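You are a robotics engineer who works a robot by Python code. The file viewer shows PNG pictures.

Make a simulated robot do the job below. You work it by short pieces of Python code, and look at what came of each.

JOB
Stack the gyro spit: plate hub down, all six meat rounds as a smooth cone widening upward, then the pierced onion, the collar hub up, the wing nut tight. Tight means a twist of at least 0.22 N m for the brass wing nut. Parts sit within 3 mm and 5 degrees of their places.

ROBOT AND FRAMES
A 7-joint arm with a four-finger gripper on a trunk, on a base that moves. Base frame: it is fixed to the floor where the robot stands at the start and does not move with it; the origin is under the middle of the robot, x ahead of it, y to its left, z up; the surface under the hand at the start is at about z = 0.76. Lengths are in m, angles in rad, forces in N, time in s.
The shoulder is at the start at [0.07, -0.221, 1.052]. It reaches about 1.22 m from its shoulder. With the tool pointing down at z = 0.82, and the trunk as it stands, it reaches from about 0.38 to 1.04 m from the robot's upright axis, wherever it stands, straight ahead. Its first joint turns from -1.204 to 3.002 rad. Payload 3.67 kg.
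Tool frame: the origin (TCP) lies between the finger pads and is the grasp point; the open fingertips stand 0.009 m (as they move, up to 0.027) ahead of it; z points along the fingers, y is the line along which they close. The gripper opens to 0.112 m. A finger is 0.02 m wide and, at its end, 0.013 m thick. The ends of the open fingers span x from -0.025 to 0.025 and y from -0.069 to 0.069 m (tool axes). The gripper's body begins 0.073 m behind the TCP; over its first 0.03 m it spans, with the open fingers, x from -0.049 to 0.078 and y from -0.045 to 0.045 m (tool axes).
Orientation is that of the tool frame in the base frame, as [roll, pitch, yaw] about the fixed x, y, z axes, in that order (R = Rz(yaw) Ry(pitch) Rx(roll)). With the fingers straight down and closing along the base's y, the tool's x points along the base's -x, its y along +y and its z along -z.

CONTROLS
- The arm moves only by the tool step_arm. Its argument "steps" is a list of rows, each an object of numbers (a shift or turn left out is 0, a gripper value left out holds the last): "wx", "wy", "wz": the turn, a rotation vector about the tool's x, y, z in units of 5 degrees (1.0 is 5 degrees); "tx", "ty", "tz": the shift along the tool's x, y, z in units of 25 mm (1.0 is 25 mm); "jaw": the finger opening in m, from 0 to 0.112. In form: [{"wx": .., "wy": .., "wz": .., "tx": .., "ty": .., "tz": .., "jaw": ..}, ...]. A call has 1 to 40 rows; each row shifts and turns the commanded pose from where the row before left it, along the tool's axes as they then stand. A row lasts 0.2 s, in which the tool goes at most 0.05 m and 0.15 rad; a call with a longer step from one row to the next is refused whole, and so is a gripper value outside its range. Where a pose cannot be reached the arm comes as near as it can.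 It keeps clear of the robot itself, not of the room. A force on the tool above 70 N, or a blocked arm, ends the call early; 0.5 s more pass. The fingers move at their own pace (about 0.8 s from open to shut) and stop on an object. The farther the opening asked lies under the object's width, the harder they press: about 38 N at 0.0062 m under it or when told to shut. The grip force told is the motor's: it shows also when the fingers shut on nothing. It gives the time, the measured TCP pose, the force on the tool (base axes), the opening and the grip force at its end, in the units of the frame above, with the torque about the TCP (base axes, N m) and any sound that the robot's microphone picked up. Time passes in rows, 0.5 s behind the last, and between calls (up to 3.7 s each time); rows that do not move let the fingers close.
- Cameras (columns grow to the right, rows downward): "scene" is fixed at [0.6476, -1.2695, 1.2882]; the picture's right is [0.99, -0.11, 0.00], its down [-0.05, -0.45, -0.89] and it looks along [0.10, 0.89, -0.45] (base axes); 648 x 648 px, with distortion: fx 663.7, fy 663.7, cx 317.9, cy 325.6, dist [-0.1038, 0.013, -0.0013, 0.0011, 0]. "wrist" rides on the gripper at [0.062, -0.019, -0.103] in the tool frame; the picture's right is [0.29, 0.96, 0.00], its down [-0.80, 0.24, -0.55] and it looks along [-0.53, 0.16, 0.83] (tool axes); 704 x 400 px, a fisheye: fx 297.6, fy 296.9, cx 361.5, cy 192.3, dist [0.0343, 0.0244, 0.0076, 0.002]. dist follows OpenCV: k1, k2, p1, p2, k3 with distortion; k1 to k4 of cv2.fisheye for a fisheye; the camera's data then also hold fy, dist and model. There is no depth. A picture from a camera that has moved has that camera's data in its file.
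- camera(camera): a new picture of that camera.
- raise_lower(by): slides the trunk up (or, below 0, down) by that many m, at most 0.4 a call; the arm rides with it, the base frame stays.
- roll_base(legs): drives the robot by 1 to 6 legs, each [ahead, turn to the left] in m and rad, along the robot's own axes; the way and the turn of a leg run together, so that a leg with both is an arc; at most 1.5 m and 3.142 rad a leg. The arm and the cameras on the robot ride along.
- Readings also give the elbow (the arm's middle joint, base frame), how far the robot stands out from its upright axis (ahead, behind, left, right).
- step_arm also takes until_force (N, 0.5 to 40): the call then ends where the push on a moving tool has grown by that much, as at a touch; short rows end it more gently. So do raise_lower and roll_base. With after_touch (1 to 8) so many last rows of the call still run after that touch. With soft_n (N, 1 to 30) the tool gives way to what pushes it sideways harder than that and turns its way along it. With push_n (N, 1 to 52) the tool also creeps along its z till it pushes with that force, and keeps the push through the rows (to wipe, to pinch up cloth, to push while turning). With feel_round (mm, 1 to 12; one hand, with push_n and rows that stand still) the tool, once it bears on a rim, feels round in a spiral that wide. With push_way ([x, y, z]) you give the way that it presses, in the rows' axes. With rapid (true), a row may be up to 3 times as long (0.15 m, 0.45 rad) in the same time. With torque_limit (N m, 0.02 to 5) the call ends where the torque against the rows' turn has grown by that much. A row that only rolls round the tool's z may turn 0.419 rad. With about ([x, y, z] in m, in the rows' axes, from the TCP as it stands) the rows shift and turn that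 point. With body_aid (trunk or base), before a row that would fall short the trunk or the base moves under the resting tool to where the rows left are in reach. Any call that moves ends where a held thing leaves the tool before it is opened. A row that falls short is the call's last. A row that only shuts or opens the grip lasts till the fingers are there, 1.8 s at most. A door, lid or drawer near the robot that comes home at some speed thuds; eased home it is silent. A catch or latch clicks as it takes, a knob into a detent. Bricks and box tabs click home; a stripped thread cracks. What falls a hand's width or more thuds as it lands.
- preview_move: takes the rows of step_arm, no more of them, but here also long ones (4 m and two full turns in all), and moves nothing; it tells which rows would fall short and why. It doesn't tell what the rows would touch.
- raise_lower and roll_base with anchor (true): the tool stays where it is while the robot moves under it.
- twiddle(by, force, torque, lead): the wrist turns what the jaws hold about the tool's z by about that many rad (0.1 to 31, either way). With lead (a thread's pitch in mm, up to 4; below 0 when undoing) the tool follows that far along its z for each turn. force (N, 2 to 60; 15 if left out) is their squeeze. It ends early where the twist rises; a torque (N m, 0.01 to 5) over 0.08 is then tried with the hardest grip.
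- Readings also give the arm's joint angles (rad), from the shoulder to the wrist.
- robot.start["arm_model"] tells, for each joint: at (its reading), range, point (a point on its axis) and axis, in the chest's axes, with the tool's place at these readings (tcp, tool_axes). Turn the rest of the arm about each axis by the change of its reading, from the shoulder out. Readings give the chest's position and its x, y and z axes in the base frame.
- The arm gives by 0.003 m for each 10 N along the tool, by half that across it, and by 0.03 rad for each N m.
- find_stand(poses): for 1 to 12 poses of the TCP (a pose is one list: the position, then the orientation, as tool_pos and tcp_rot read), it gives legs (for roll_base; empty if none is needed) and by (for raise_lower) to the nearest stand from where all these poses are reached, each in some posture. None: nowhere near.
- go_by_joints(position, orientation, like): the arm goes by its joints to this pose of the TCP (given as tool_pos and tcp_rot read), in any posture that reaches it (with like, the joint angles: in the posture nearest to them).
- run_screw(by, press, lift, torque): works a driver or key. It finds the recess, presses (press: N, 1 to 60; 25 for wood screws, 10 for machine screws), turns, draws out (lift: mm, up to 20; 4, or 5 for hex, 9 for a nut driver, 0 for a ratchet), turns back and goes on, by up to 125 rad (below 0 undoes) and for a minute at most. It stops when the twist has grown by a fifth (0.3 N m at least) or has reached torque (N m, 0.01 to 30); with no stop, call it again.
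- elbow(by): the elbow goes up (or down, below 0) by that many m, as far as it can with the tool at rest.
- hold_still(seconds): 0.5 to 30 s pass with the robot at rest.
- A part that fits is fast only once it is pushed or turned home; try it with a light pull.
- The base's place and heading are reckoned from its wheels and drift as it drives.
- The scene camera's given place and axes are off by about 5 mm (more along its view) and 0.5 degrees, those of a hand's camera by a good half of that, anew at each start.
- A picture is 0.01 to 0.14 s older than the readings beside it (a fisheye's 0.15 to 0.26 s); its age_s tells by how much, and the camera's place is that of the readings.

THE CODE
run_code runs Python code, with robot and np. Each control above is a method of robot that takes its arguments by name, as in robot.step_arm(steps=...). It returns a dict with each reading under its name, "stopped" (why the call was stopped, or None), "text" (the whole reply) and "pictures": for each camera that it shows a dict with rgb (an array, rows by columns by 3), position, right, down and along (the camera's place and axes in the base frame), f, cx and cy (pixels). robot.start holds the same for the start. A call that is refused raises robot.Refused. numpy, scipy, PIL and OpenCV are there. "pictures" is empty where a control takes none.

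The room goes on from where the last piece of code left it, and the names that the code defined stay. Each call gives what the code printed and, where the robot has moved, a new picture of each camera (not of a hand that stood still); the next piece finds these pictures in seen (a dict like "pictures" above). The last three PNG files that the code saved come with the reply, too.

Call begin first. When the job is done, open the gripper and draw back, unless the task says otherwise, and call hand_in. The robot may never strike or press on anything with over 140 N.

Request:
begin()

```text
The code runs in /workdir/runs/start0.
time_s: 0.0
tool_pos: [0.6339, 0.0567, 1.055]
tcp_rot: [3.142, 0.0, -3.14]
force: [0.8, -0.4, 0.7]
torque: [-0.01, 0.01, -0.06]
width: 0.112
grasp_force: 0.2
joint angles: [2.758, -0.042, 0.538, 1.834, -0.194, -0.962, 0.628]
elbow: [0.2944, -0.1816, 1.5201]
trunk travel left (down, up): [-0.5, 0.34]
robot x, y, heading: [-0.0025, 0.0011, -0.003]
stands out: [0.702, 0.28, 0.3, 0.3]
chest position: [0.0, -0.0011, 1.0527]
chest axes: [[1.0, 0.0, -0.0001], [0.0, 1.0, 0.0002], [0.0001, -0.0002, 1.0]]
at 0 s; pictures: scene, wrist
```

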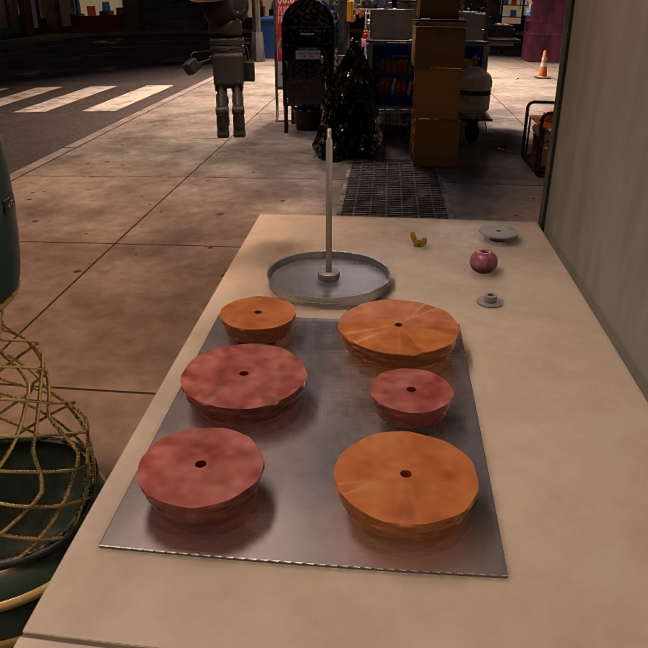

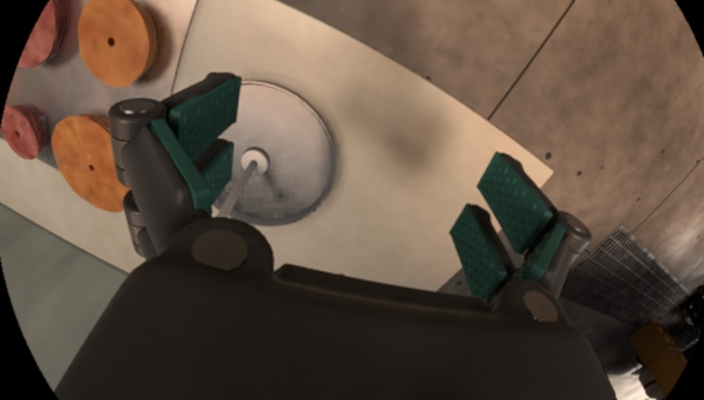

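```python
import pprint
s=robot.start
for k,v in s.items():
    if k=='pictures':
        for c,p in v.items():
            print(c,{kk:(vv if kk!='rgb' else vv.shape) for kk,vv in p.items()})
    else: print(k,v)
from PIL import Image
im=Image.fromarray(s['pictures']['scene']['rgb'])
im.crop((250,110,550,340)).resize((1200,920),Image.LANCZOS).save('a.png')
im.crop((90,270,530,600)).resize((1320,990),Image.LANCZOS).save('b.png')
```

```text
stopped None
text time_s: 0.0
tool_pos: [0.6339, 0.0567, 1.055]
tcp_rot: [3.142, 0.0, -3.14]
force: [0.8, -0.4, 0.7]
torque: [-0.01, 0.01, -0.06]
width: 0.112
grasp_force: 0.2
joint angles: [2.758, -0.042, 0.538, 1.834, -0.194, -0.962, 0.628]
elbow: [0.2944, -0.1816, 1.5201]
trunk travel left (down, up): [-0.5, 0.34]
robot x, y, heading: [-0.0025, 0.0011, -0.003]
stands out: [0.702, 0.28, 0.3, 0.3]
chest position: [0.0, -0.0011, 1.0527]
chest axes: [[1.0, 0.0, -0.0001], [0.0, 1.0, 0.0002], [0.0001, -0.0002, 1.0]]
time_s 0.0
tool_pos [0.6339, 0.0567, 1.055]
tcp_rot [3.142, 0.0, -3.14]
force [0.8, -0.4, 0.7]
torque [-0.01, 0.01, -0.06]
width 0.112
grasp_force 0.2
joint angles [2.758, -0.042, 0.538, 1.834, -0.194, -0.962, 0.628]
elbow [0.2944, -0.1816, 1.5201]
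trunk travel left (down, up) [-0.5, 0.34]
robot x, y, heading [-0.0025, 0.0011, -0.003]
stands out [0.702, 0.28, 0.3, 0.3]
chest position [0.0, -0.0011, 1.0527]
chest axes [[1.0, 0.0, -0.0001], [0.0, 1.0, 0.0002], [0.0001, -0.0002, 1.0]]
scene {'position': array([ 0.6476, -1.2695,  1.2882]), 'right': array([ 0.9938, -0.1113,  0.    ]), 'down': array([-0.0505, -0.4506, -0.8913]), 'along': array([ 0.0992,  0.8858, -0.4534]), 'f': 663.7, 'cx': 317.9, 'cy': 325.6, 'fy': 663.7, 'dist': array([-0.1038,  0.013 , -0.0013,  0.0011,  0.    ]), 'model': 'radial', 'age_s': 0.042, 'rgb': (648, 648, 3)}
wrist {'position': array([0.5727, 0.0379, 1.1557]), 'right': array([-2.887e-01,  9.575e-01, -7.000e-04]), 'down': array([0.7968, 0.2407, 0.5542]), 'along': array([ 0.5308,  0.1595, -0.8324]), 'f': 297.6, 'cx': 361.5, 'cy': 192.3, 'fy': 296.9, 'dist': array([0.0343, 0.0244, 0.0076, 0.002 ]), 'model': 'fisheye', 'age_s': 0.229, 'rgb': (400, 704, 3)}
arm_model {'at': [2.7571, -0.04241, 0.53669, 1.83452, -0.19408, -0.9615, 0.62797], 'range': [[-1.15192, 2.96706], [-0.40143, 2.56563], [-2.56563, 2.56563], [0.03491, 2.51327], [-2.86234, 2.86234], [-2.00713, 2.00713], [-3.00197, 3.00197]], 'point': [[0.0698, -0.136, 0.0001], [0.0698, -0.2213, 0.0001], [0.1283, -0.2147, 0.1446], [0.2935, -0.1805, 0.4692], [0.4162, -0.1001, 0.4108], [0.6328, 0.0572, 0.2241], [0.6328, 0.0572, 0.1691]], 'axis': [[0.0, -1.0, 0.0002], [0.927, -0.0001, -0.375], [0.3746, 0.0425, 0.9262], [-0.4877, 0.8586, 0.1579], [0.6636, 0.4821, -0.572], [0.5879, -0.8089, 0.0004], [0.0005, -0.0001, -1.0]], 'slides': [False, False, False, False, False, False, False], 'tcp': [0.6329, 0.0572, 0.0026], 'tool_axes': [[-1.0, -0.0005, -0.0005], [-0.0005, 1.0, -0.0001], [0.0005, -0.0001, -1.0]]}
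at 0 s; pictures: a.png, b.png
```

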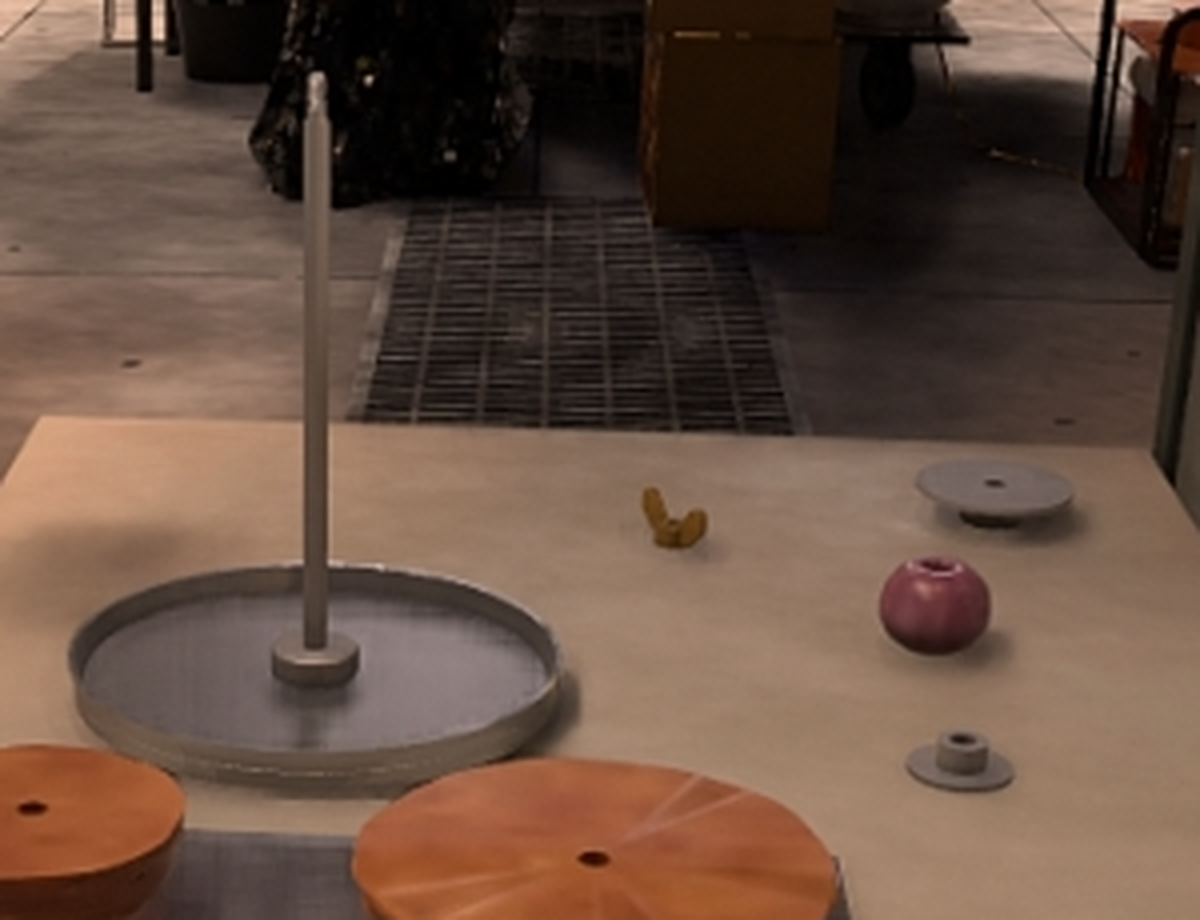

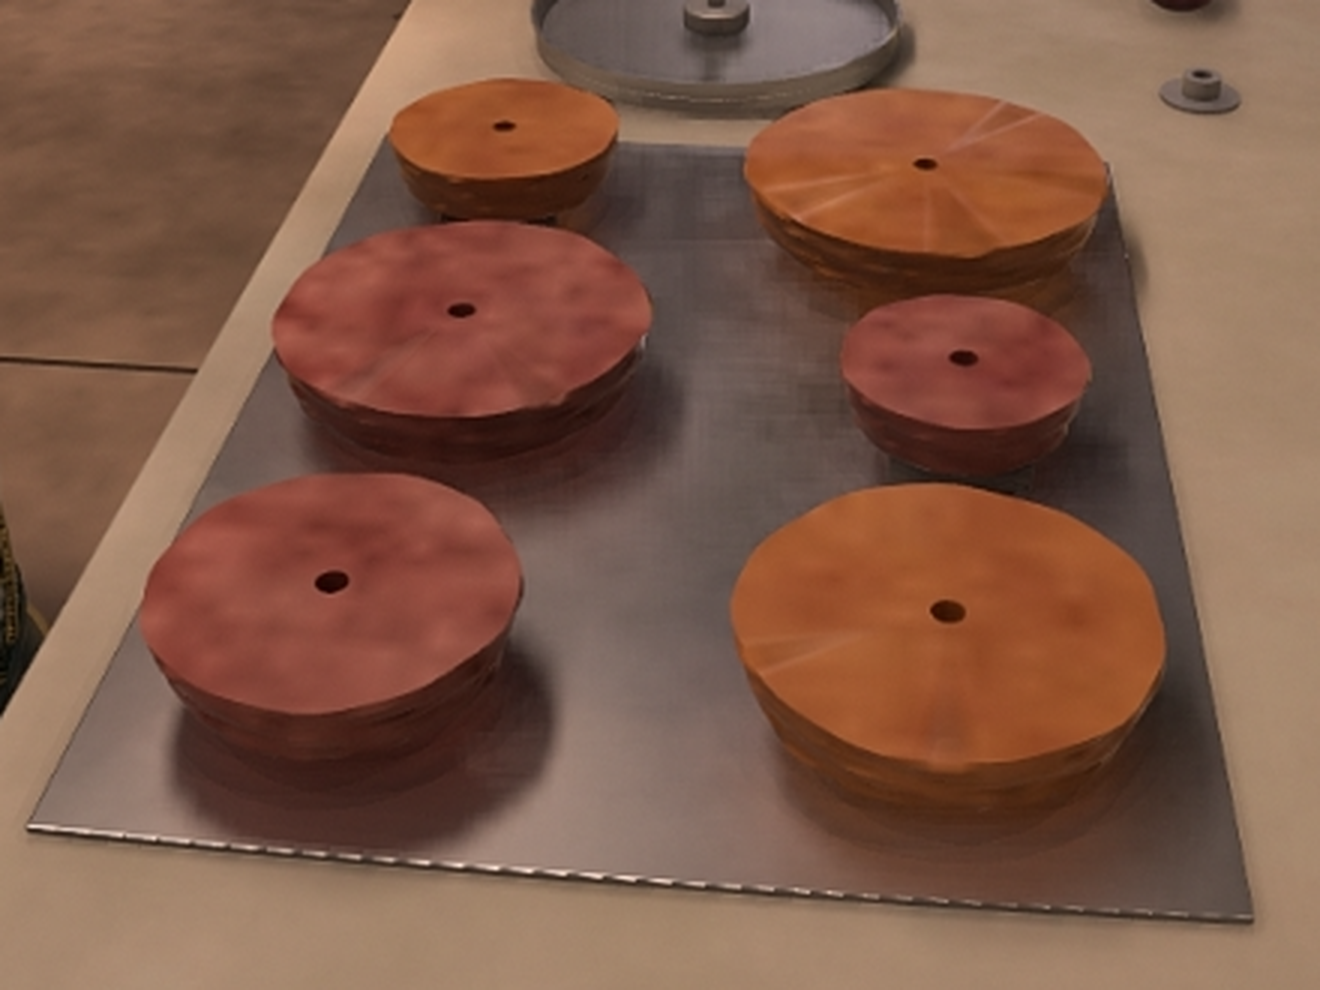

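```python
import cv2
from scipy.spatial.transform import Rotation as Rot
def ray(p,uv):
    K=np.array([[p['f'],0,p['cx']],[0,p['fy'],p['cy']],[0,0,1.]])
    pts=np.array(uv,float).reshape(-1,1,2)
    if p['model']=='fisheye':
        xd=(pts[:,0,0]-p['cx'])/p['f']; yd=(pts[:,0,1]-p['cy'])/p['fy']
        td=np.hypot(xd,yd); k=p['dist']; t=td.copy()
        for i in range(20):
            t=t-(t*(1+k[0]*t**2+k[1]*t**4+k[2]*t**6+k[3]*t**8)-td)/(1+3*k[0]*t**2+5*k[1]*t**4+7*k[2]*t**6+9*k[3]*t**8)
        sc=np.sin(t)/np.maximum(td,1e-9)
        d=np.c_[xd*sc,yd*sc,np.cos(t)]
    else:
        n=cv2.undistortPoints(pts,K,np.array(p['dist'],float))[:,0]
        d=np.c_[n,np.ones(len(n))]
    M=np.array([p['right'],p['down'],p['along']])
    d=d@M
    d/=np.linalg.norm(d,axis=1)[:,None]
    return d if np.ndim(uv)>1 else d[0]
def proj(p,X):
    M=np.array([p['right'],p['down'],p['along']])
    c=(np.array(X,float).reshape(-1,3)-p['position'])@M.T
    if p['model']=='fisheye':
        r=np.hypot(c[:,0],c[:,1]); t=np.arctan2(r,c[:,2]);k=p['dist']
        td=t*(1+k[0]*t**2+k[1]*t**4+k[2]*t**6+k[3]*t**8)
        o=np.c_[p['cx']+p['f']*td*c[:,0]/np.maximum(r,1e-12),p['cy']+p['fy']*td*c[:,1]/np.maximum(r,1e-12)]
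    else:
        K=np.array([[p['f'],0,p['cx']],[0,p['fy'],p['cy']],[0,0,1.]])
        o=cv2.projectPoints(c,np.zeros(3),np.zeros(3),K,np.array(p['dist'],float))[0][:,0]
    return o if np.ndim(X)>1 else o[0]
def onz(p,uv,z):
    d=ray(p,uv); o=np.array(p['position'])
    if d.ndim==1: return o+d*(z-o[2])/d[2]
    return o+d*((z-o[2])/d[:,2])[:,None]
def tri(obs):
    A=np.zeros((3,3));b=np.zeros(3)
    for p,uv in obs:
        d=ray(p,uv);P=np.eye(3)-np.outer(d,d);A+=P;b+=P@p['position']
    X=np.linalg.solve(A,b)
    return X,[np.round(proj(p,X)-uv,1) for p,uv in obs]
def crop(p,box,sc,name,grid=None):
    im=Image.fromarray(p['rgb'] if isinstance(p,dict) else p).crop(box)
    im=im.resize((int(im.width*sc),int(im.height*sc)),Image.BICUBIC)
    im.save(name); return im
np.set_printoptions(precision=4,suppress=True)
S0=s['pictures']['scene'];W0=s['pictures']['wrist']
print('spit base',tri([(S0,(328.7,272)),(W0,(254,161))]))
print('r far-left',tri([(S0,(258.2,312)),(W0,(111,41.5))]))
print('r far-right',tri([(S0,(398.5,324.5)),(W0,(91.5,168))]))
print('r mid-right',tri([(S0,(411,389.3)),(W0,(17,134))]))
for n,uv,z in [('nut',(419,244),.765),('plate',(498.5,231),.775),('onion',(484,251.5),.80),('collar',(490.5,294.5),.775)]:
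    print(n,onz(S0,uv,z))
for n,c,l,r in [('FL',(258.2,312),(220,315),(297,313)),('FR',(398.5,324.5),(338,326),(460,329)),('ML',(244,373.3),(181,378),(308,376)),('MR',(411,389.3),(370.3,389),(453,394)),('NL',(200.7,464),(137.3,473),(264.3,464)),('NR',(406,474),(333.5,473),(478.5,482))]:
    z=.8
    print(n,onz(S0,c,z),np.linalg.norm(onz(S0,l,z)-onz(S0,r,z)))
for uv in [(99,546),(508,576),(460,324),(261,214),(537,222),(22,633)]:
    print(uv,onz(S0,uv,.76))
```

```text
spit base (array([ 0.8037, -0.0568,  0.7849]), [array([-0.7,  0.4]), array([-0.1,  1. ])])
r far-left (array([ 0.6598, -0.277 ,  0.8111]), [array([ 0.2, -0.1]), array([-0. , -0.3])])
r far-right (array([ 0.8786, -0.3499,  0.8114]), [array([-0.5,  0.4]), array([-0.1,  0.6])])
r mid-right (array([ 0.8535, -0.5387,  0.8109]), [array([-0.8,  0.5]), array([-0.1,  0.7])])
nut [1.0395 0.1384 0.765 ]
plate [1.2458 0.1818 0.775 ]
onion [ 1.1385 -0.0142  0.8   ]
collar [ 1.0987 -0.1745  0.775 ]
FL [ 0.6597 -0.254   0.8   ] 0.1294297262661173
FR [ 0.8854 -0.3264  0.8   ] 0.19686345045933676
ML [ 0.6331 -0.453   0.8   ] 0.17937050812272876
MR [ 0.8596 -0.521   0.8   ] 0.11211101318119879
NL [ 0.5802 -0.652   0.8   ] 0.14521613119394738
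NR [ 0.8122 -0.6954  0.8   ] 0.16266809213638367
(99, 546) [ 0.4701 -0.7325  0.76  ]
(508, 576) [ 0.8931 -0.8203  0.76  ]
(460, 324) [ 1.0139 -0.2595  0.76  ]
(261, 214) [0.6863 0.4236 0.76  ]
(537, 222) [1.3899 0.2845 0.76  ]
(22, 633) [ 0.4149 -0.8416  0.76  ]
at 0 s; pictures: none, as the robot has not moved
```

```python
d=ray(S0,(329.5,128)); o=S0['position']; t=(np.array([0.8037,-0.0568])-o[:2])@d[:2]/(d[:2]@d[:2]); print('top',o+t*d)
last=s
def Rof(r): return Rot.from_euler('xyz',r['tcp_rot']).as_matrix()
def pose(): return np.array(last['tool_pos'],float),Rof(last)
def show(r):
    print('t',r['time_s'],'pos',r['tool_pos'],'rot',r['tcp_rot'],'F',r['force'],'T',r['torque'],'w',r['width'],'g',r['grasp_force'],'stop',r['stopped'])
    known=('time_s','tool_pos','tcp_rot','force:','torque:','width','grasp_force','joint angles','elbow','trunk travel','robot x','stands out','chest')
    for l in r['text'].split('\n'):
        if not l.startswith(known): print('   >',l)
def mkrows(p0,R0,p1,R1,v=0.03,w=0.1,n=None,ease=False):
    rv=Rot.from_matrix(R0.T@R1).as_rotvec()
    if n is None: n=max(1,int(np.ceil(max(np.linalg.norm(p1-p0)/v,np.linalg.norm(rv)/w))))
    rows=[];R=R0.copy()
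    for i in range(n):
        dp=R.T@((p1-p0)/n)
        a=rv/n/np.radians(5)
        rows.append(dict(tx=dp[0]/.025,ty=dp[1]/.025,tz=dp[2]/.025,wx=a[0],wy=a[1],wz=a[2]))
        R=R@Rot.from_rotvec(rv/n).as_matrix()
    return [{k:float(x) for k,x in r.items()} for r in rows]
def do(r,q=False):
    global last
    last=r
    if not q: show(r)
    return r
def go(p1=None,R1=None,v=0.03,w=0.1,jaw=None,q=False,tail=0,**kw):
    p0,R0=pose()
    p1=p0 if p1 is None else np.array(p1,float); R1=R0 if R1 is None else R1
    rows=mkrows(p0,R0,p1,R1,v,w)+[{'tx':0.}]*tail
    if jaw is not None: rows[0]['jaw']=float(jaw)
    while rows:
        r=robot.step_arm(steps=rows[:40],**kw); rows=rows[40:]
        do(r,q or bool(rows))
        if r['stopped']:
            if q or rows: show(r)
            break
    return r
def prev(p1,R1):
    p0,R0=pose()
    r=robot.preview_move(steps=mkrows(p0,R0,np.array(p1,float),R1,0.08,0.2)); print(r['text'])
def Rzy(z,y):
    z=np.array(z,float);z/=np.linalg.norm(z);y=np.array(y,float);y=y-z*(y@z);y/=np.linalg.norm(y)
    return np.c_[np.cross(y,z),y,z]
def Rdown(yaw): return Rzy([0,0,-1],[-np.sin(yaw),np.cos(yaw),0])
def eul(R): return [float(a) for a in Rot.from_matrix(R).as_euler('xyz')]
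def snap(c='wrist'):
    return robot.camera(camera=c)['pictures'][c]
go([0.6,0.0567,1.2],Rdown(0))
go([0.55,-0.45,1.05],Rdown(0))
print(last['joint angles'],last['elbow'])
```

```text
top [ 0.8044 -0.0569  1.067 ]
t 1.5 pos [0.5973, 0.0559, 1.1982] rot [3.142, 0.001, -3.14] F [-0.4, -0.1, 0.4] T [-0.02, 0.03, 0.02] w 0.112 g 0.0 stop None
   > joints allow a turn about the tool's z of: [2.443, -4.363]
t 5.7 pos [0.553, -0.4486, 1.052] rot [3.14, 0.0, -3.14] F [0.5, 0.1, 0.8] T [-0.03, 0.0, 0.01] w 0.112 g 0.1 stop None
   > joints allow a turn about the tool's z of: [2.269, -3.665]
[2.737, 1.297, 0.731, 2.061, -1.197, -1.716, 0.667] [0.1589, -0.7146, 1.1906]
at 6 s; pictures: scene, wrist
```

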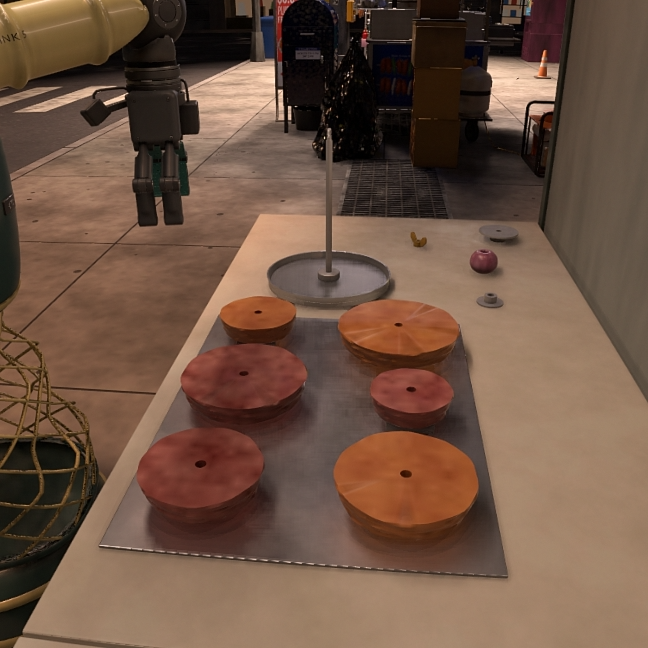

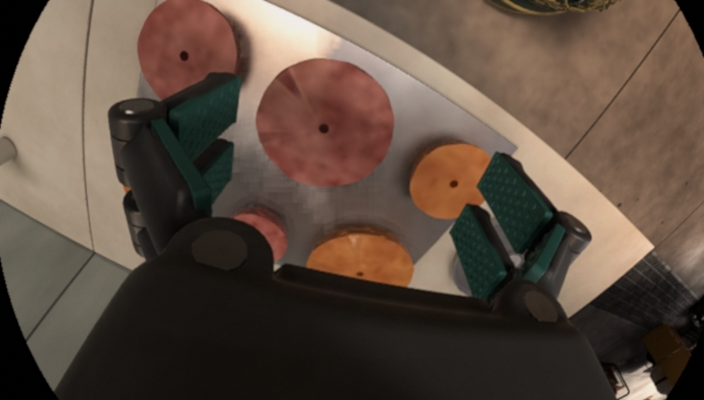

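```python
W1=seen['wrist']
def Rside(az,tilt,ydown=True):
    z=np.array([np.cos(az)*np.cos(tilt),np.sin(az)*np.cos(tilt),-np.sin(tilt)])
    return Rzy(z,[0,0,-1] if ydown else [0,0,1])
def Rpitch(az,tilt):
    z=np.array([np.cos(az)*np.cos(tilt),np.sin(az)*np.cos(tilt),-np.sin(tilt)])
    return Rzy(z,[-np.sin(az),np.cos(az),0])
D=np.radians
for R in [Rpitch(D(-12),D(45)),Rpitch(D(-12),D(30)),Rside(D(-12),D(10)),Rside(D(-12),D(10),False),Rside(D(-40),D(10)),Rside(D(-40),D(10),False)]:
    prev([0.47,-0.5,0.83],R); print('--')
```

```text
would fall short: row 4, 5 (row 4: joint 4 at its end (1 is at the shoulder); short by 0.008 m and 0.035 rad; the last pose is in reach with the trunk moved by 0.1 m; with body_aid the robot looks for a place from which the rows are in reach)
--
would fall short: row 4, 5, 6 (row 4: joint 4 at its end (1 is at the shoulder); short by 0.011 m and 0.052 rad; the last pose is in reach with the trunk moved by 0.1 m; with body_aid the robot looks for a place from which the rows are in reach)
--
would fall short: row 5, 6, 7, 8, 9, 10 (row 5: joint 4 at its end (1 is at the shoulder); short by 0.012 m and 0.087 rad; the last pose is in reach with the trunk moved by 0.1 m; with body_aid the robot looks for a place from which the rows are in reach)
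--
would fall short: row 8, 9, 10, 11 (row 8: joint 4 at its end (1 is at the shoulder); short by 0.019 m and 0.175 rad; the last pose is in reach with the trunk moved by 0.1 m; with body_aid the robot looks for a place from which the rows are in reach)
--
would fall short: row 5, 6, 7, 8, 9 (row 5: joint 4 at its end (1 is at the shoulder); short by 0.012 m and 0.087 rad; the last pose is in reach with the trunk moved by 0.1 m; with body_aid the robot looks for a place from which the rows are in reach)
--
would fall short: row 7, 8, 9, 10, 11, 12, 13 (row 7: joint 4 at its end (1 is at the shoulder); short by 0.015 m and 0.14 rad; the last pose is in reach with the trunk moved by 0.1 m; with body_aid the robot looks for a place from which the rows are in reach)
--
at 6 s; pictures: scene, wrist
```

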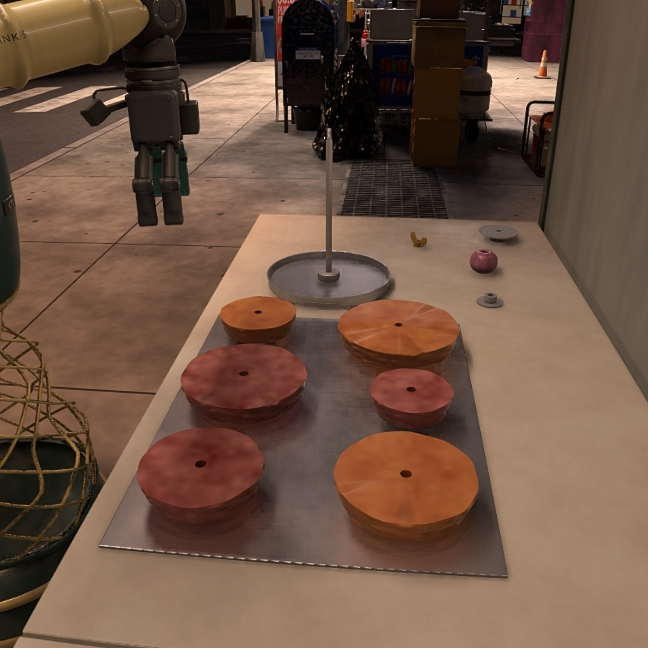

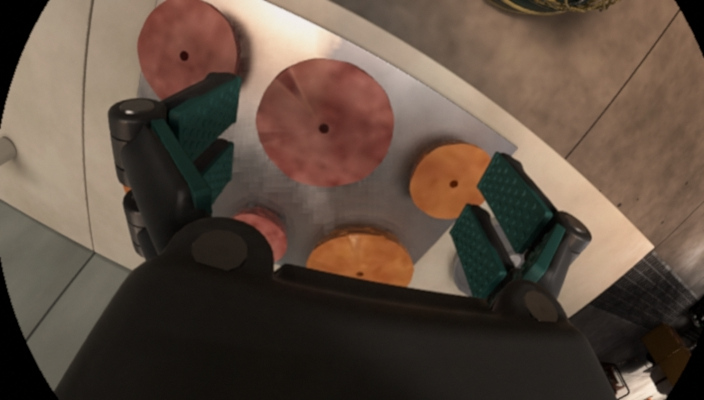

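```python
do(robot.raise_lower(by=0.22))
prev([0.43,-0.52,0.80],Rpitch(D(-12),D(45)))
```

```text
t 9.1 pos [0.5526, -0.4504, 1.2711] rot [3.14, 0.0, -3.14] F [0.2, 0.1, 0.8] T [0.02, -0.01, 0.03] w 0.112 g 0.1 stop None
every row is in reach
at 9 s; pictures: scene, wrist
```

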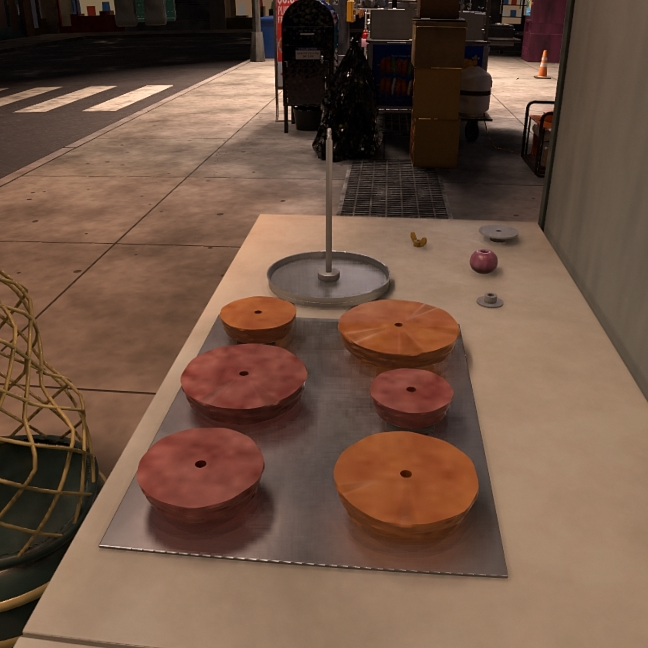

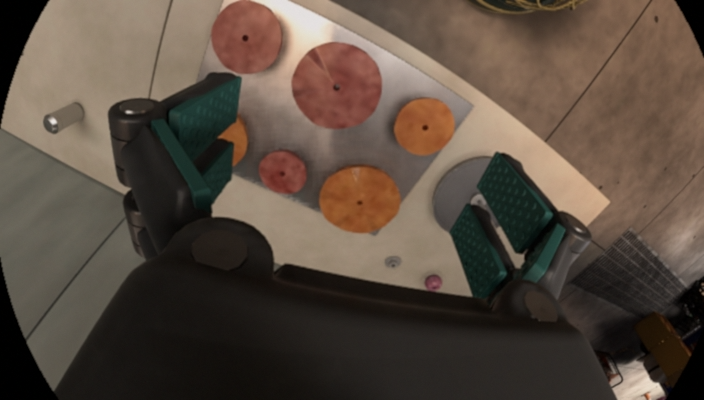

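```python
W2=seen['wrist']
go([0.45,-0.5,0.95],Rpitch(D(-12),D(45)))
go([0.43,-0.52,0.785],Rpitch(D(-12),D(45)),v=0.02)
print(last['joint angles'],last['elbow'])
W3=snap(); crop(W3,(0,0,704,400),2,'a.png')
```

```text
t 11.9 pos [0.48, -0.4846, 1.038] rot [-3.123, 0.569, 2.997] F [-0.1, -0.2, 0.5] T [-0.01, 0.0, 0.01] w 0.112 g 0.3 stop None
   > out of reach, approached as far as the arm can: row 9 (row 9: joint 4 at its end (1 is at the shoulder); short by 0.008 m and 0.017 rad)
   > joints allow a turn about the tool's z of: [2.443, -3.84]
t 15.2 pos [0.4265, -0.521, 0.7859] rot [3.138, 0.782, 2.928] F [-0.1, 0.2, -0.4] T [0.0, 0.0, -0.01] w 0.112 g 0.1 stop None
   > joints allow a turn about the tool's z of: [2.443, -3.665]
[2.271, 2.398, 0.393, 2.316, -2.817, -0.82, 0.66] [-0.1956, -0.5823, 1.0067]
at 15 s; pictures: scene, wrist, a.png
```

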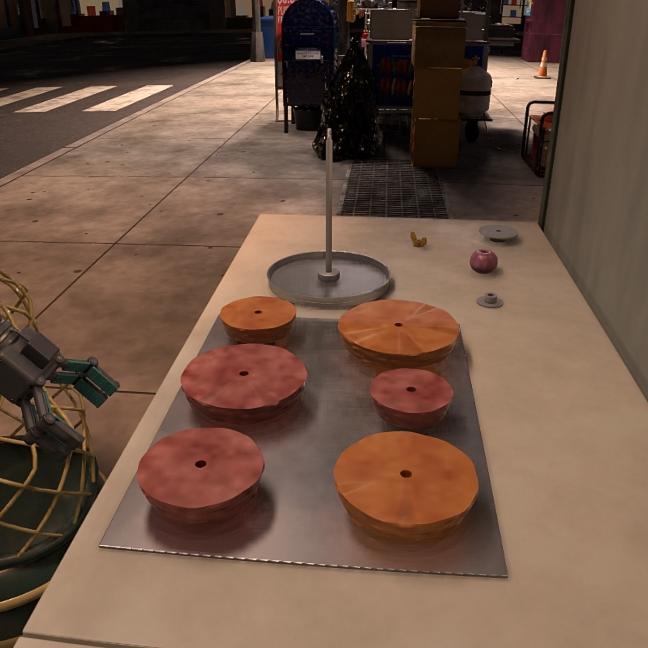

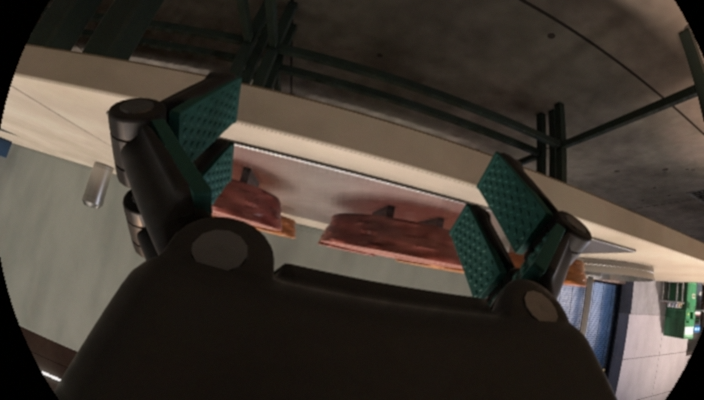

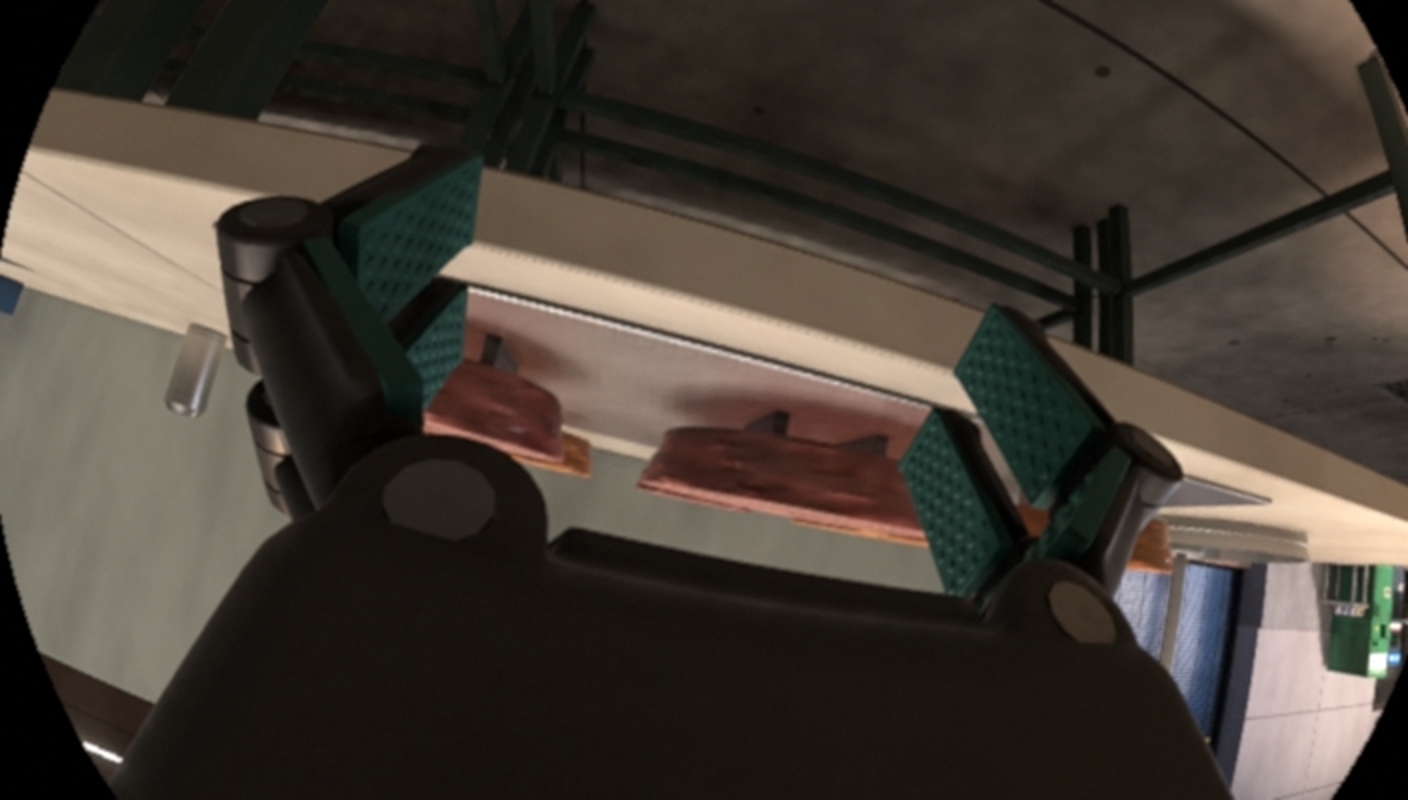

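```python
def virt(p,target,f=1500,size=(1200,700),up=(0,0,1),name=None):
    a=np.array(target,float)-p['position'];a/=np.linalg.norm(a)
    r=np.cross(a,up);r/=np.linalg.norm(r);dn=np.cross(a,r)
    w,h=size
    u,v=np.meshgrid(np.arange(w)-w/2,np.arange(h)-h/2)
    X=p['position']+(u[...,None]*r+v[...,None]*dn)/f+a
    m=proj(p,X.reshape(-1,3)).reshape(h,w,2).astype(np.float32)
    img=cv2.remap(p['rgb'],m[...,0],m[...,1],cv2.INTER_CUBIC)
    V=dict(position=np.array(p['position']),right=r,down=dn,along=a,f=f,fy=f,cx=w/2,cy=h/2,dist=np.zeros(5),model='radial',rgb=img)
    if name: Image.fromarray(img).save(name)
    return V
def gam(img,g=0.7): return (255*(img/255.)**g).astype(np.uint8)
def save(img,name,g=1): Image.fromarray(gam(img,g)).save(name)
def ortho(p,c,z,half=0.1,res=0.00025,name=None,g=1):
    n=int(2*half/res)
    u,v=np.meshgrid(np.arange(n),np.arange(n))
    X=np.stack([c[0]+half-v*res,c[1]+half-u*res,np.full(u.shape,z)],-1)
    m=proj(p,X.reshape(-1,3)).reshape(n,n,2).astype(np.float32)
    img=cv2.remap(p['rgb'],m[...,0],m[...,1],cv2.INTER_CUBIC)
    if name: save(img,name,g)
    return img
cen={}
for n,sc,w1,w2 in [('FL',(258.2,312),(453.5,184),(425,127.5)),('FR',(398.5,324.5),(360,273),(360,202.5)),('ML',(244,373.3),(323.5,128.5),(336.3,87.5)),('MR',(411,389.3),None,(283,174)),('NL',(200.7,464),(184,55.5),(245,38))]:
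    ob=[(S0,sc),(W2,w2)]+([(W1,w1)] if w1 else [])
    X,e=tri(ob);cen[n]=X;print(n,X,e)
cen['NR']=onz(S0,(406,474),.811);print(cen['NR'])
V=virt(W3,[0.62,-0.52,0.79],f=1200,size=(1400,600)); save(V['rgb'],'a.png',.7); print(V['position'])
```

```text
FL [ 0.6591 -0.2823  0.8131] [array([-0.1,  0.2]), array([-0. , -0.4]), array([0.2, 0.9])]
FR [ 0.8769 -0.3541  0.8117] [array([-1. ,  1.5]), array([ 0.1, -0.2]), array([0. , 1.9])]
ML [ 0.633  -0.474   0.8122] [array([-0.3,  0.2]), array([ 0.1, -0.3]), array([-0.1,  1. ])]
MR [ 0.8533 -0.5404  0.8121] [array([-0.6,  0.4]), array([-0.1,  0.4])]
NL [ 0.581  -0.666   0.8109] [array([-0.6,  0.1]), array([-0.1, -0.3]), array([0.2, 1. ])]
[ 0.8085 -0.7083  0.811 ]
[ 0.3091 -0.5128  0.8142]
at 15 s; pictures: a.png
```

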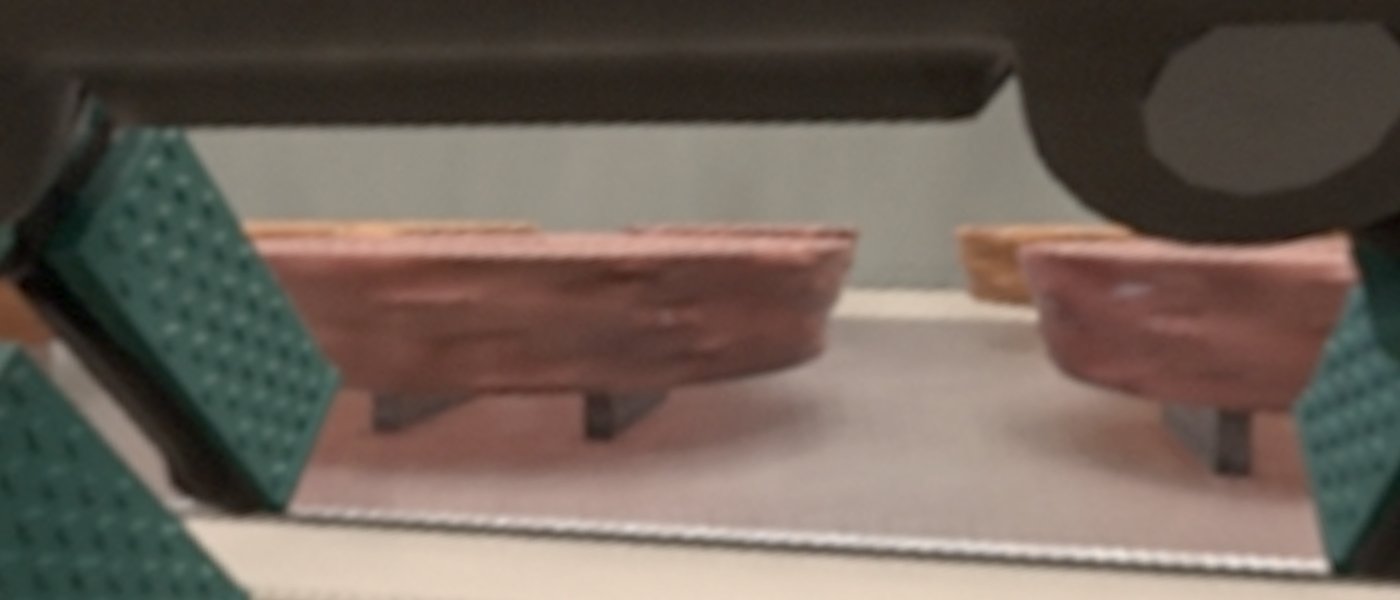

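```python
class Short(Exception): pass
def go(p1=None,R1=None,v=0.03,w=0.1,jaw=None,q=False,tail=0,check=True,**kw):
    p0,R0=pose()
    p1=p0 if p1 is None else np.array(p1,float); R1=R0 if R1 is None else R1
    if check and (np.linalg.norm(p1-p0)>0.04 or Rot.from_matrix(R0.T@R1).magnitude()>0.1):
        t=robot.preview_move(steps=mkrows(p0,R0,p1,R1,0.04,0.12,n=None)[:40])['text']
        if 'every row is in reach' not in t: raise Short(t)
    rows=mkrows(p0,R0,p1,R1,v,w)+[{'tx':0.}]*tail
    if jaw is not None: rows[0]['jaw']=float(jaw)
    while rows:
        r=robot.step_arm(steps=rows[:40],**kw); rows=rows[40:]
        bad=r['stopped'] or 'out of reach' in r['text']
        do(r,(q or bool(rows)) and not bad)
        if bad:
            if 'until_force' in kw or 'torque_limit' in kw or 'feel_round' in kw: break
            raise Short('stopped')
    return r
go([0.5,-0.55,0.95],Rpitch(D(-12),D(55)))
print(last['joint angles'],last['elbow'])
for R in [Rside(D(-20),D(0)),Rside(D(-20),D(0),False)]:
    prev([0.75,-0.72,1.0],R); print('--')
```

```text
t 17.0 pos [0.501, -0.55, 0.9506] rot [3.138, 0.616, 2.928] F [-0.6, 0.5, -0.1] T [0.01, -0.03, 0.02] w 0.112 g 0.1 stop None
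   > joints allow a turn about the tool's z of: [2.793, -4.014]
[2.321, 2.059, 0.689, 2.358, -2.314, -1.182, 0.7] [-0.0763, -0.6928, 1.0961]
would fall short: row 4, 5, 6, 7, 8, 9 (row 4: joint 5 at its end (1 is at the shoulder); short by 0.004 m and 0.017 rad; another posture of the arm reaches the last pose; with body_aid the robot looks for a place from which the rows are in reach)
--
would fall short: row 9, 10 (row 9: joint 1, 5 at its end (1 is at the shoulder); short by 0.006 m and 0.035 rad; another posture of the arm reaches the last pose; with body_aid the robot looks for a place from which the rows are in reach)
--
at 17 s; pictures: scene, wrist
```

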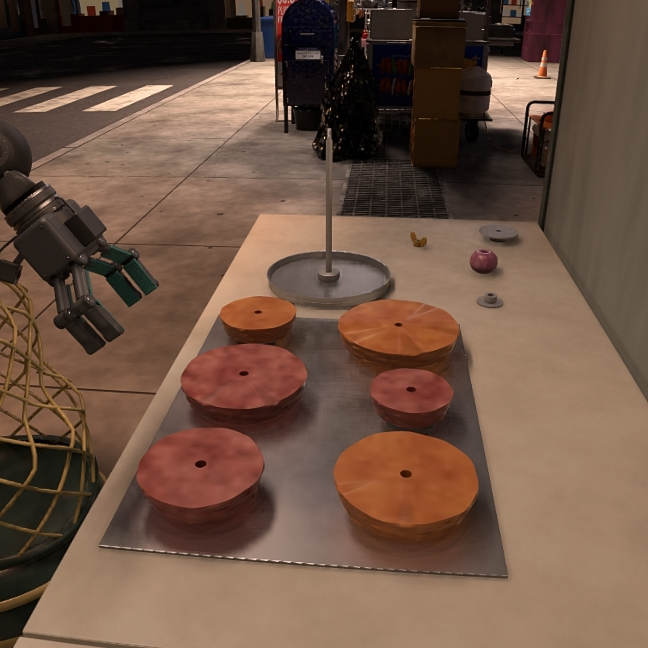

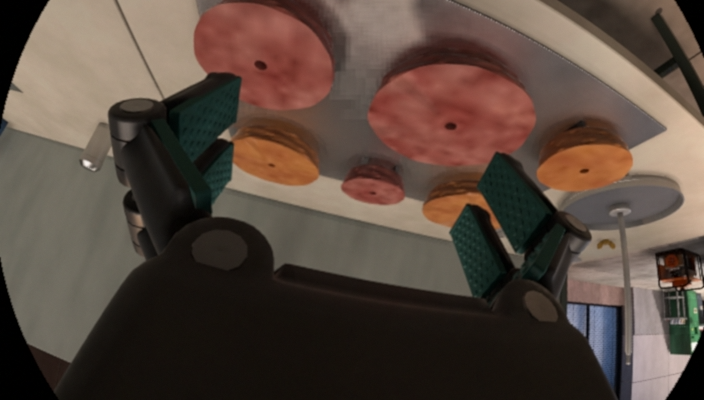

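```python
W4=seen['wrist']
from scipy.optimize import least_squares
am=s['arm_model'];q_at=np.array(am['at']);rng=np.array(am['range']);PT=np.array(am['point']);AX=np.array(am['axis']);AX/=np.linalg.norm(AX,axis=1)[:,None]
T0R=np.array(am['tool_axes']).T;T0p=np.array(am['tcp'])
def fk(q,full=False):
    R=np.eye(3);t=np.zeros(3);pts=[];axs=[]
    for i in range(7):
        pts.append(R@PT[i]+t);axs.append(R@AX[i])
        Ri=Rot.from_rotvec(AX[i]*(q[i]-q_at[i])).as_matrix()
        t=R@(PT[i]-Ri@PT[i])+t;R=R@Ri
    if full: return R@T0p+t,R@T0R,np.array(pts),np.array(axs)
    return R@T0p+t,R@T0R
def chest(r=None):
    r=r or last
    return np.array(r['chest position']),np.array(r['chest axes']).T
cp,cR=chest();p,R=fk(last['joint angles']);print(cR@p+cp,last['tool_pos'],eul(cR@R),cp)
def ik(p,R,q0,cp=None,cR=None,wq=0.02,mid=0.0):
    if cp is None: cp,cR=chest()
    if cR is None: cR=np.eye(3)
    pl=cR.T@(np.array(p)-cp);Rl=cR.T@R
    q=np.clip(np.array(q0,float),rng[:,0]+.03,rng[:,1]-.03)
    qm=rng.mean(1);hw=(rng[:,1]-rng[:,0])/2
    for it in range(80):
        pp,RR,pts,axs=fk(q,True)
        e=np.r_[pl-pp,0.3*Rot.from_matrix(Rl@RR.T).as_rotvec()]
        J=np.r_[np.cross(axs,pp-pts).T,0.3*axs.T]
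        Ji=J.T@np.linalg.inv(J@J.T+1e-4*np.eye(6))
        dq=Ji@e+(np.eye(7)-Ji@J)@(-mid*((q-qm)/hw)**3)*(it<60)
        dq*=min(1,0.3/max(np.abs(dq).max(),1e-9))
        q=np.clip(q+dq,rng[:,0]+.03,rng[:,1]-.03)
        if np.linalg.norm(e)<1e-4 and (mid==0 or it>60): break
    pp,RR,pts,axs=fk(q,True)
    err=np.linalg.norm(np.r_[pl-pp,0.3*Rot.from_matrix(Rl@RR.T).as_rotvec()])
    return q,err,(cR@pts.T).T+cp
def iks(p,R,n=25,cp=None,cR=None,pr=True):
    out=[];rs=np.random.RandomState(0)
    for i in range(n):
        q,e,pts=ik(p,R,rs.uniform(rng[:,0],rng[:,1]),cp,cR,mid=0.3)
        if e<2e-3 and not any(np.abs(q-o[0]).max()<0.4 for o in out): out.append((q,pts))
    if pr:
        for q,pts in out: print(np.round(q,2),'elb',np.round(pts[3],2),'marg',np.round(np.minimum(q-rng[:,0],rng[:,1]-q).min(),2))
    return out
print(np.linalg.norm(PT[3]-PT[1]),np.linalg.norm(PT[5]-PT[3]),np.linalg.norm(T0p-PT[5]))
for yd in (True,False):
  for nm,p,az in [('FL',[0.61,-0.27,.8],-12),('NL',[0.53,-0.64,.8],-30),('spit lo',[0.75,-0.06,.82],0),('spit hi',[0.75,-0.06,1.1],0)]:
    print(yd,nm);iks(p,Rside(D(az),D(5),yd),n=15)
```

```text
[ 0.5002 -0.5495  0.9496] [0.501, -0.55, 0.9506] [3.137761164681096, 0.6123930952114702, 2.927465509472157] [ 0.0005 -0.0005  1.2698]
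0.5213071455485719 0.48135204372683416 0.2215000225733623
True FL
[ 1.42  0.68  0.55  2.12 -0.46  1.88 -2.27] elb [ 0.48 -0.54  1.18] marg 0.13
[ 0.6   1.    1.59  2.12  2.3  -1.47  0.35] elb [ 0.25 -0.64  1.01] marg 0.4
[ 1.59 -0.28 -0.19  2.12 -2.66 -1.86  1.99] elb [ 0.57 -0.08  1.24] marg 0.12
[ 1.62  0.05  0.02  2.12  0.18  1.98 -1.51] elb [ 0.59 -0.24  1.26] marg 0.03
True NL
[ 1.39  1.41  0.64  1.99 -0.73  1.46 -2.2 ] elb [ 0.17 -0.73  1.22] marg 0.53
[ 0.18 -0.34 -1.95  1.99  0.97  0.76  0.32] elb [ 0.17 -0.08  0.78] marg 0.06
[ 2.47  2.04 -0.06  1.99  2.2  -1.    0.51] elb [-0.05 -0.69  1.06] marg 0.49
[-0.15 -0.14 -2.32  1.99 -2.32 -0.43 -2.36] elb [ 0.02 -0.18  0.75] marg 0.25
[ 1.04  1.45  1.03  1.99  2.38 -1.41  0.89] elb [ 0.14 -0.73  1.21] marg 0.48
[ 1.33 -0.03 -0.71  1.99 -2.64 -1.69  2.5 ] elb [ 0.57 -0.23  1.12] marg 0.22
[ 1.72  1.18  0.13  1.99 -0.59  1.62 -2.  ] elb [ 0.27 -0.7   1.26] marg 0.39
[ 1.43  0.1  -0.59  1.99  0.38  1.76 -0.8 ] elb [ 0.58 -0.29  1.17] marg 0.25
True spit lo
[ 1.65  0.09  0.41  1.88 -0.02  1.69 -1.99] elb [ 0.59 -0.25  1.28] marg 0.31
[ 0.72  0.63  1.69  1.88  2.41 -1.26  0.14] elb [ 0.37 -0.5   0.94] marg 0.45
[ 1.74 -0.3   0.09  1.88 -2.83 -1.63  1.58] elb [ 0.57 -0.07  1.32] marg 0.03
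True spit hi
[ 2.23  0.08  0.43  2.22  0.23  1.51 -1.96] elb [ 0.5  -0.25  1.56] marg 0.29
False FL
[ 0.79  0.99  1.37  2.12 -0.79  1.55  0.43] elb [ 0.29 -0.64  1.04] marg 0.4
[ 0.97  0.96  1.15  2.12  2.4  -1.63 -2.63] elb [ 0.33 -0.63  1.07] marg 0.37
[ 1.57 -0.37 -0.26  2.12 -2.59 -1.82 -1.07] elb [ 0.56 -0.04  1.23] marg 0.03
False NL
[ 2.48  1.99 -0.1   1.99 -0.93  1.04  0.55] elb [-0.03 -0.7   1.08] marg 0.48
[ 1.7   1.23  0.19  1.99 -0.62  1.59  1.1 ] elb [ 0.25 -0.71  1.26] marg 0.42
[-0.33  0.06 -2.52  1.99  0.31  0.26 -1.64] elb [-0.07 -0.28  0.77] marg 0.05
[ 1.21  1.44  0.84  1.99  2.39 -1.43 -2.23] elb [ 0.15 -0.73  1.21] marg 0.47
[ 0.88 -0.35 -1.21  1.99 -2.32 -1.32 -0.18] elb [ 0.45 -0.08  0.94] marg 0.05
[ 1.24  1.43  0.81  1.99 -0.75  1.43  0.91] elb [ 0.15 -0.73  1.21] marg 0.53
False spit lo
[ 1.01  0.62  1.33  1.88 -0.61  1.42  0.35] elb [ 0.44 -0.49  1.03] marg 0.59
[ 1.19  0.56  1.09  1.88  2.63 -1.51 -2.65] elb [ 0.49 -0.47  1.09] marg 0.23
[ 1.75 -0.37  0.03  1.88 -2.78 -1.6  -1.49] elb [ 0.55 -0.03  1.32] marg 0.03
False spit hi
[ 1.6   0.67  1.19  2.22 -0.12  1.56  0.3 ] elb [ 0.5  -0.52  1.27] marg 0.29
[ 2.31 -0.13  0.3   2.22 -2.83 -1.44 -1.72] elb [ 0.47 -0.14  1.59] marg 0.03
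at 17 s; pictures: none, as the robot has not moved
```

```python
views=[]
def view(tag=''):
    p=snap(); p['tag']=tag; p['tp']=pose(); views.append(p); return p
CAMT=np.array([0.062,-0.019,-0.103])
view('a')
go([0.62,-0.5,1.0],Rdown(D(-12)),q=True);view('b');print(last['joint angles'])
go([0.78,-0.55,0.98],Rdown(D(-12)),q=True);view('c');print(last['joint angles'])
go([0.85,-0.40,0.98],Rdown(D(-12)),q=True);view('d');print(last['joint angles'])
go([0.75,-0.45,1.0],Rdown(D(-90)),q=True);view('e');print(last['joint angles'])
go([0.75,-0.62,0.98],Rdown(D(-90)),q=True);view('f');print(last['joint angles'])
go([0.72,-0.5,1.02],Rdown(D(-170)),q=True);view('g');print(last['joint angles'])
go([0.72,-0.5,1.02],Rdown(D(-50)),q=True);view('h');print(last['joint angles'])
go([0.74,-0.5,1.0],Rdown(D(70)),q=True);view('i');print(last['joint angles'])
def sheet(vs,name,cols=2):
    h,w=vs[0].shape[:2];n=len(vs);rows=(n+cols-1)//cols
    im=np.zeros((h*rows,w*cols,3),np.uint8)
    for i,v in enumerate(vs): im[i//cols*h:(i//cols+1)*h,i%cols*w:(i%cols+1)*w]=v
    Image.fromarray(im).save(name)
sheet([v['rgb'] for v in views[1:]],'a.png')
```

```text
[2.368, 1.251, 0.524, 1.96, -1.459, -1.243, 0.777]
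[2.066, 0.997, 0.67, 1.487, -1.236, -1.14, 0.506]
[1.99, 0.763, 0.737, 1.442, -1.164, -1.103, 0.665]
[2.232, 0.859, 0.469, 1.684, -1.148, -1.009, 2.035]
[2.199, 1.012, 0.445, 1.466, -1.147, -1.075, 1.728]
[2.447, 0.553, -0.065, 1.73, -0.585, -0.703, 3.002]
[2.41, 0.792, 0.195, 1.714, -0.977, -0.906, 1.176]
[2.244, 0.965, 0.496, 1.672, -1.218, -1.073, -0.805]
at 40 s; pictures: scene, wrist, a.png
```

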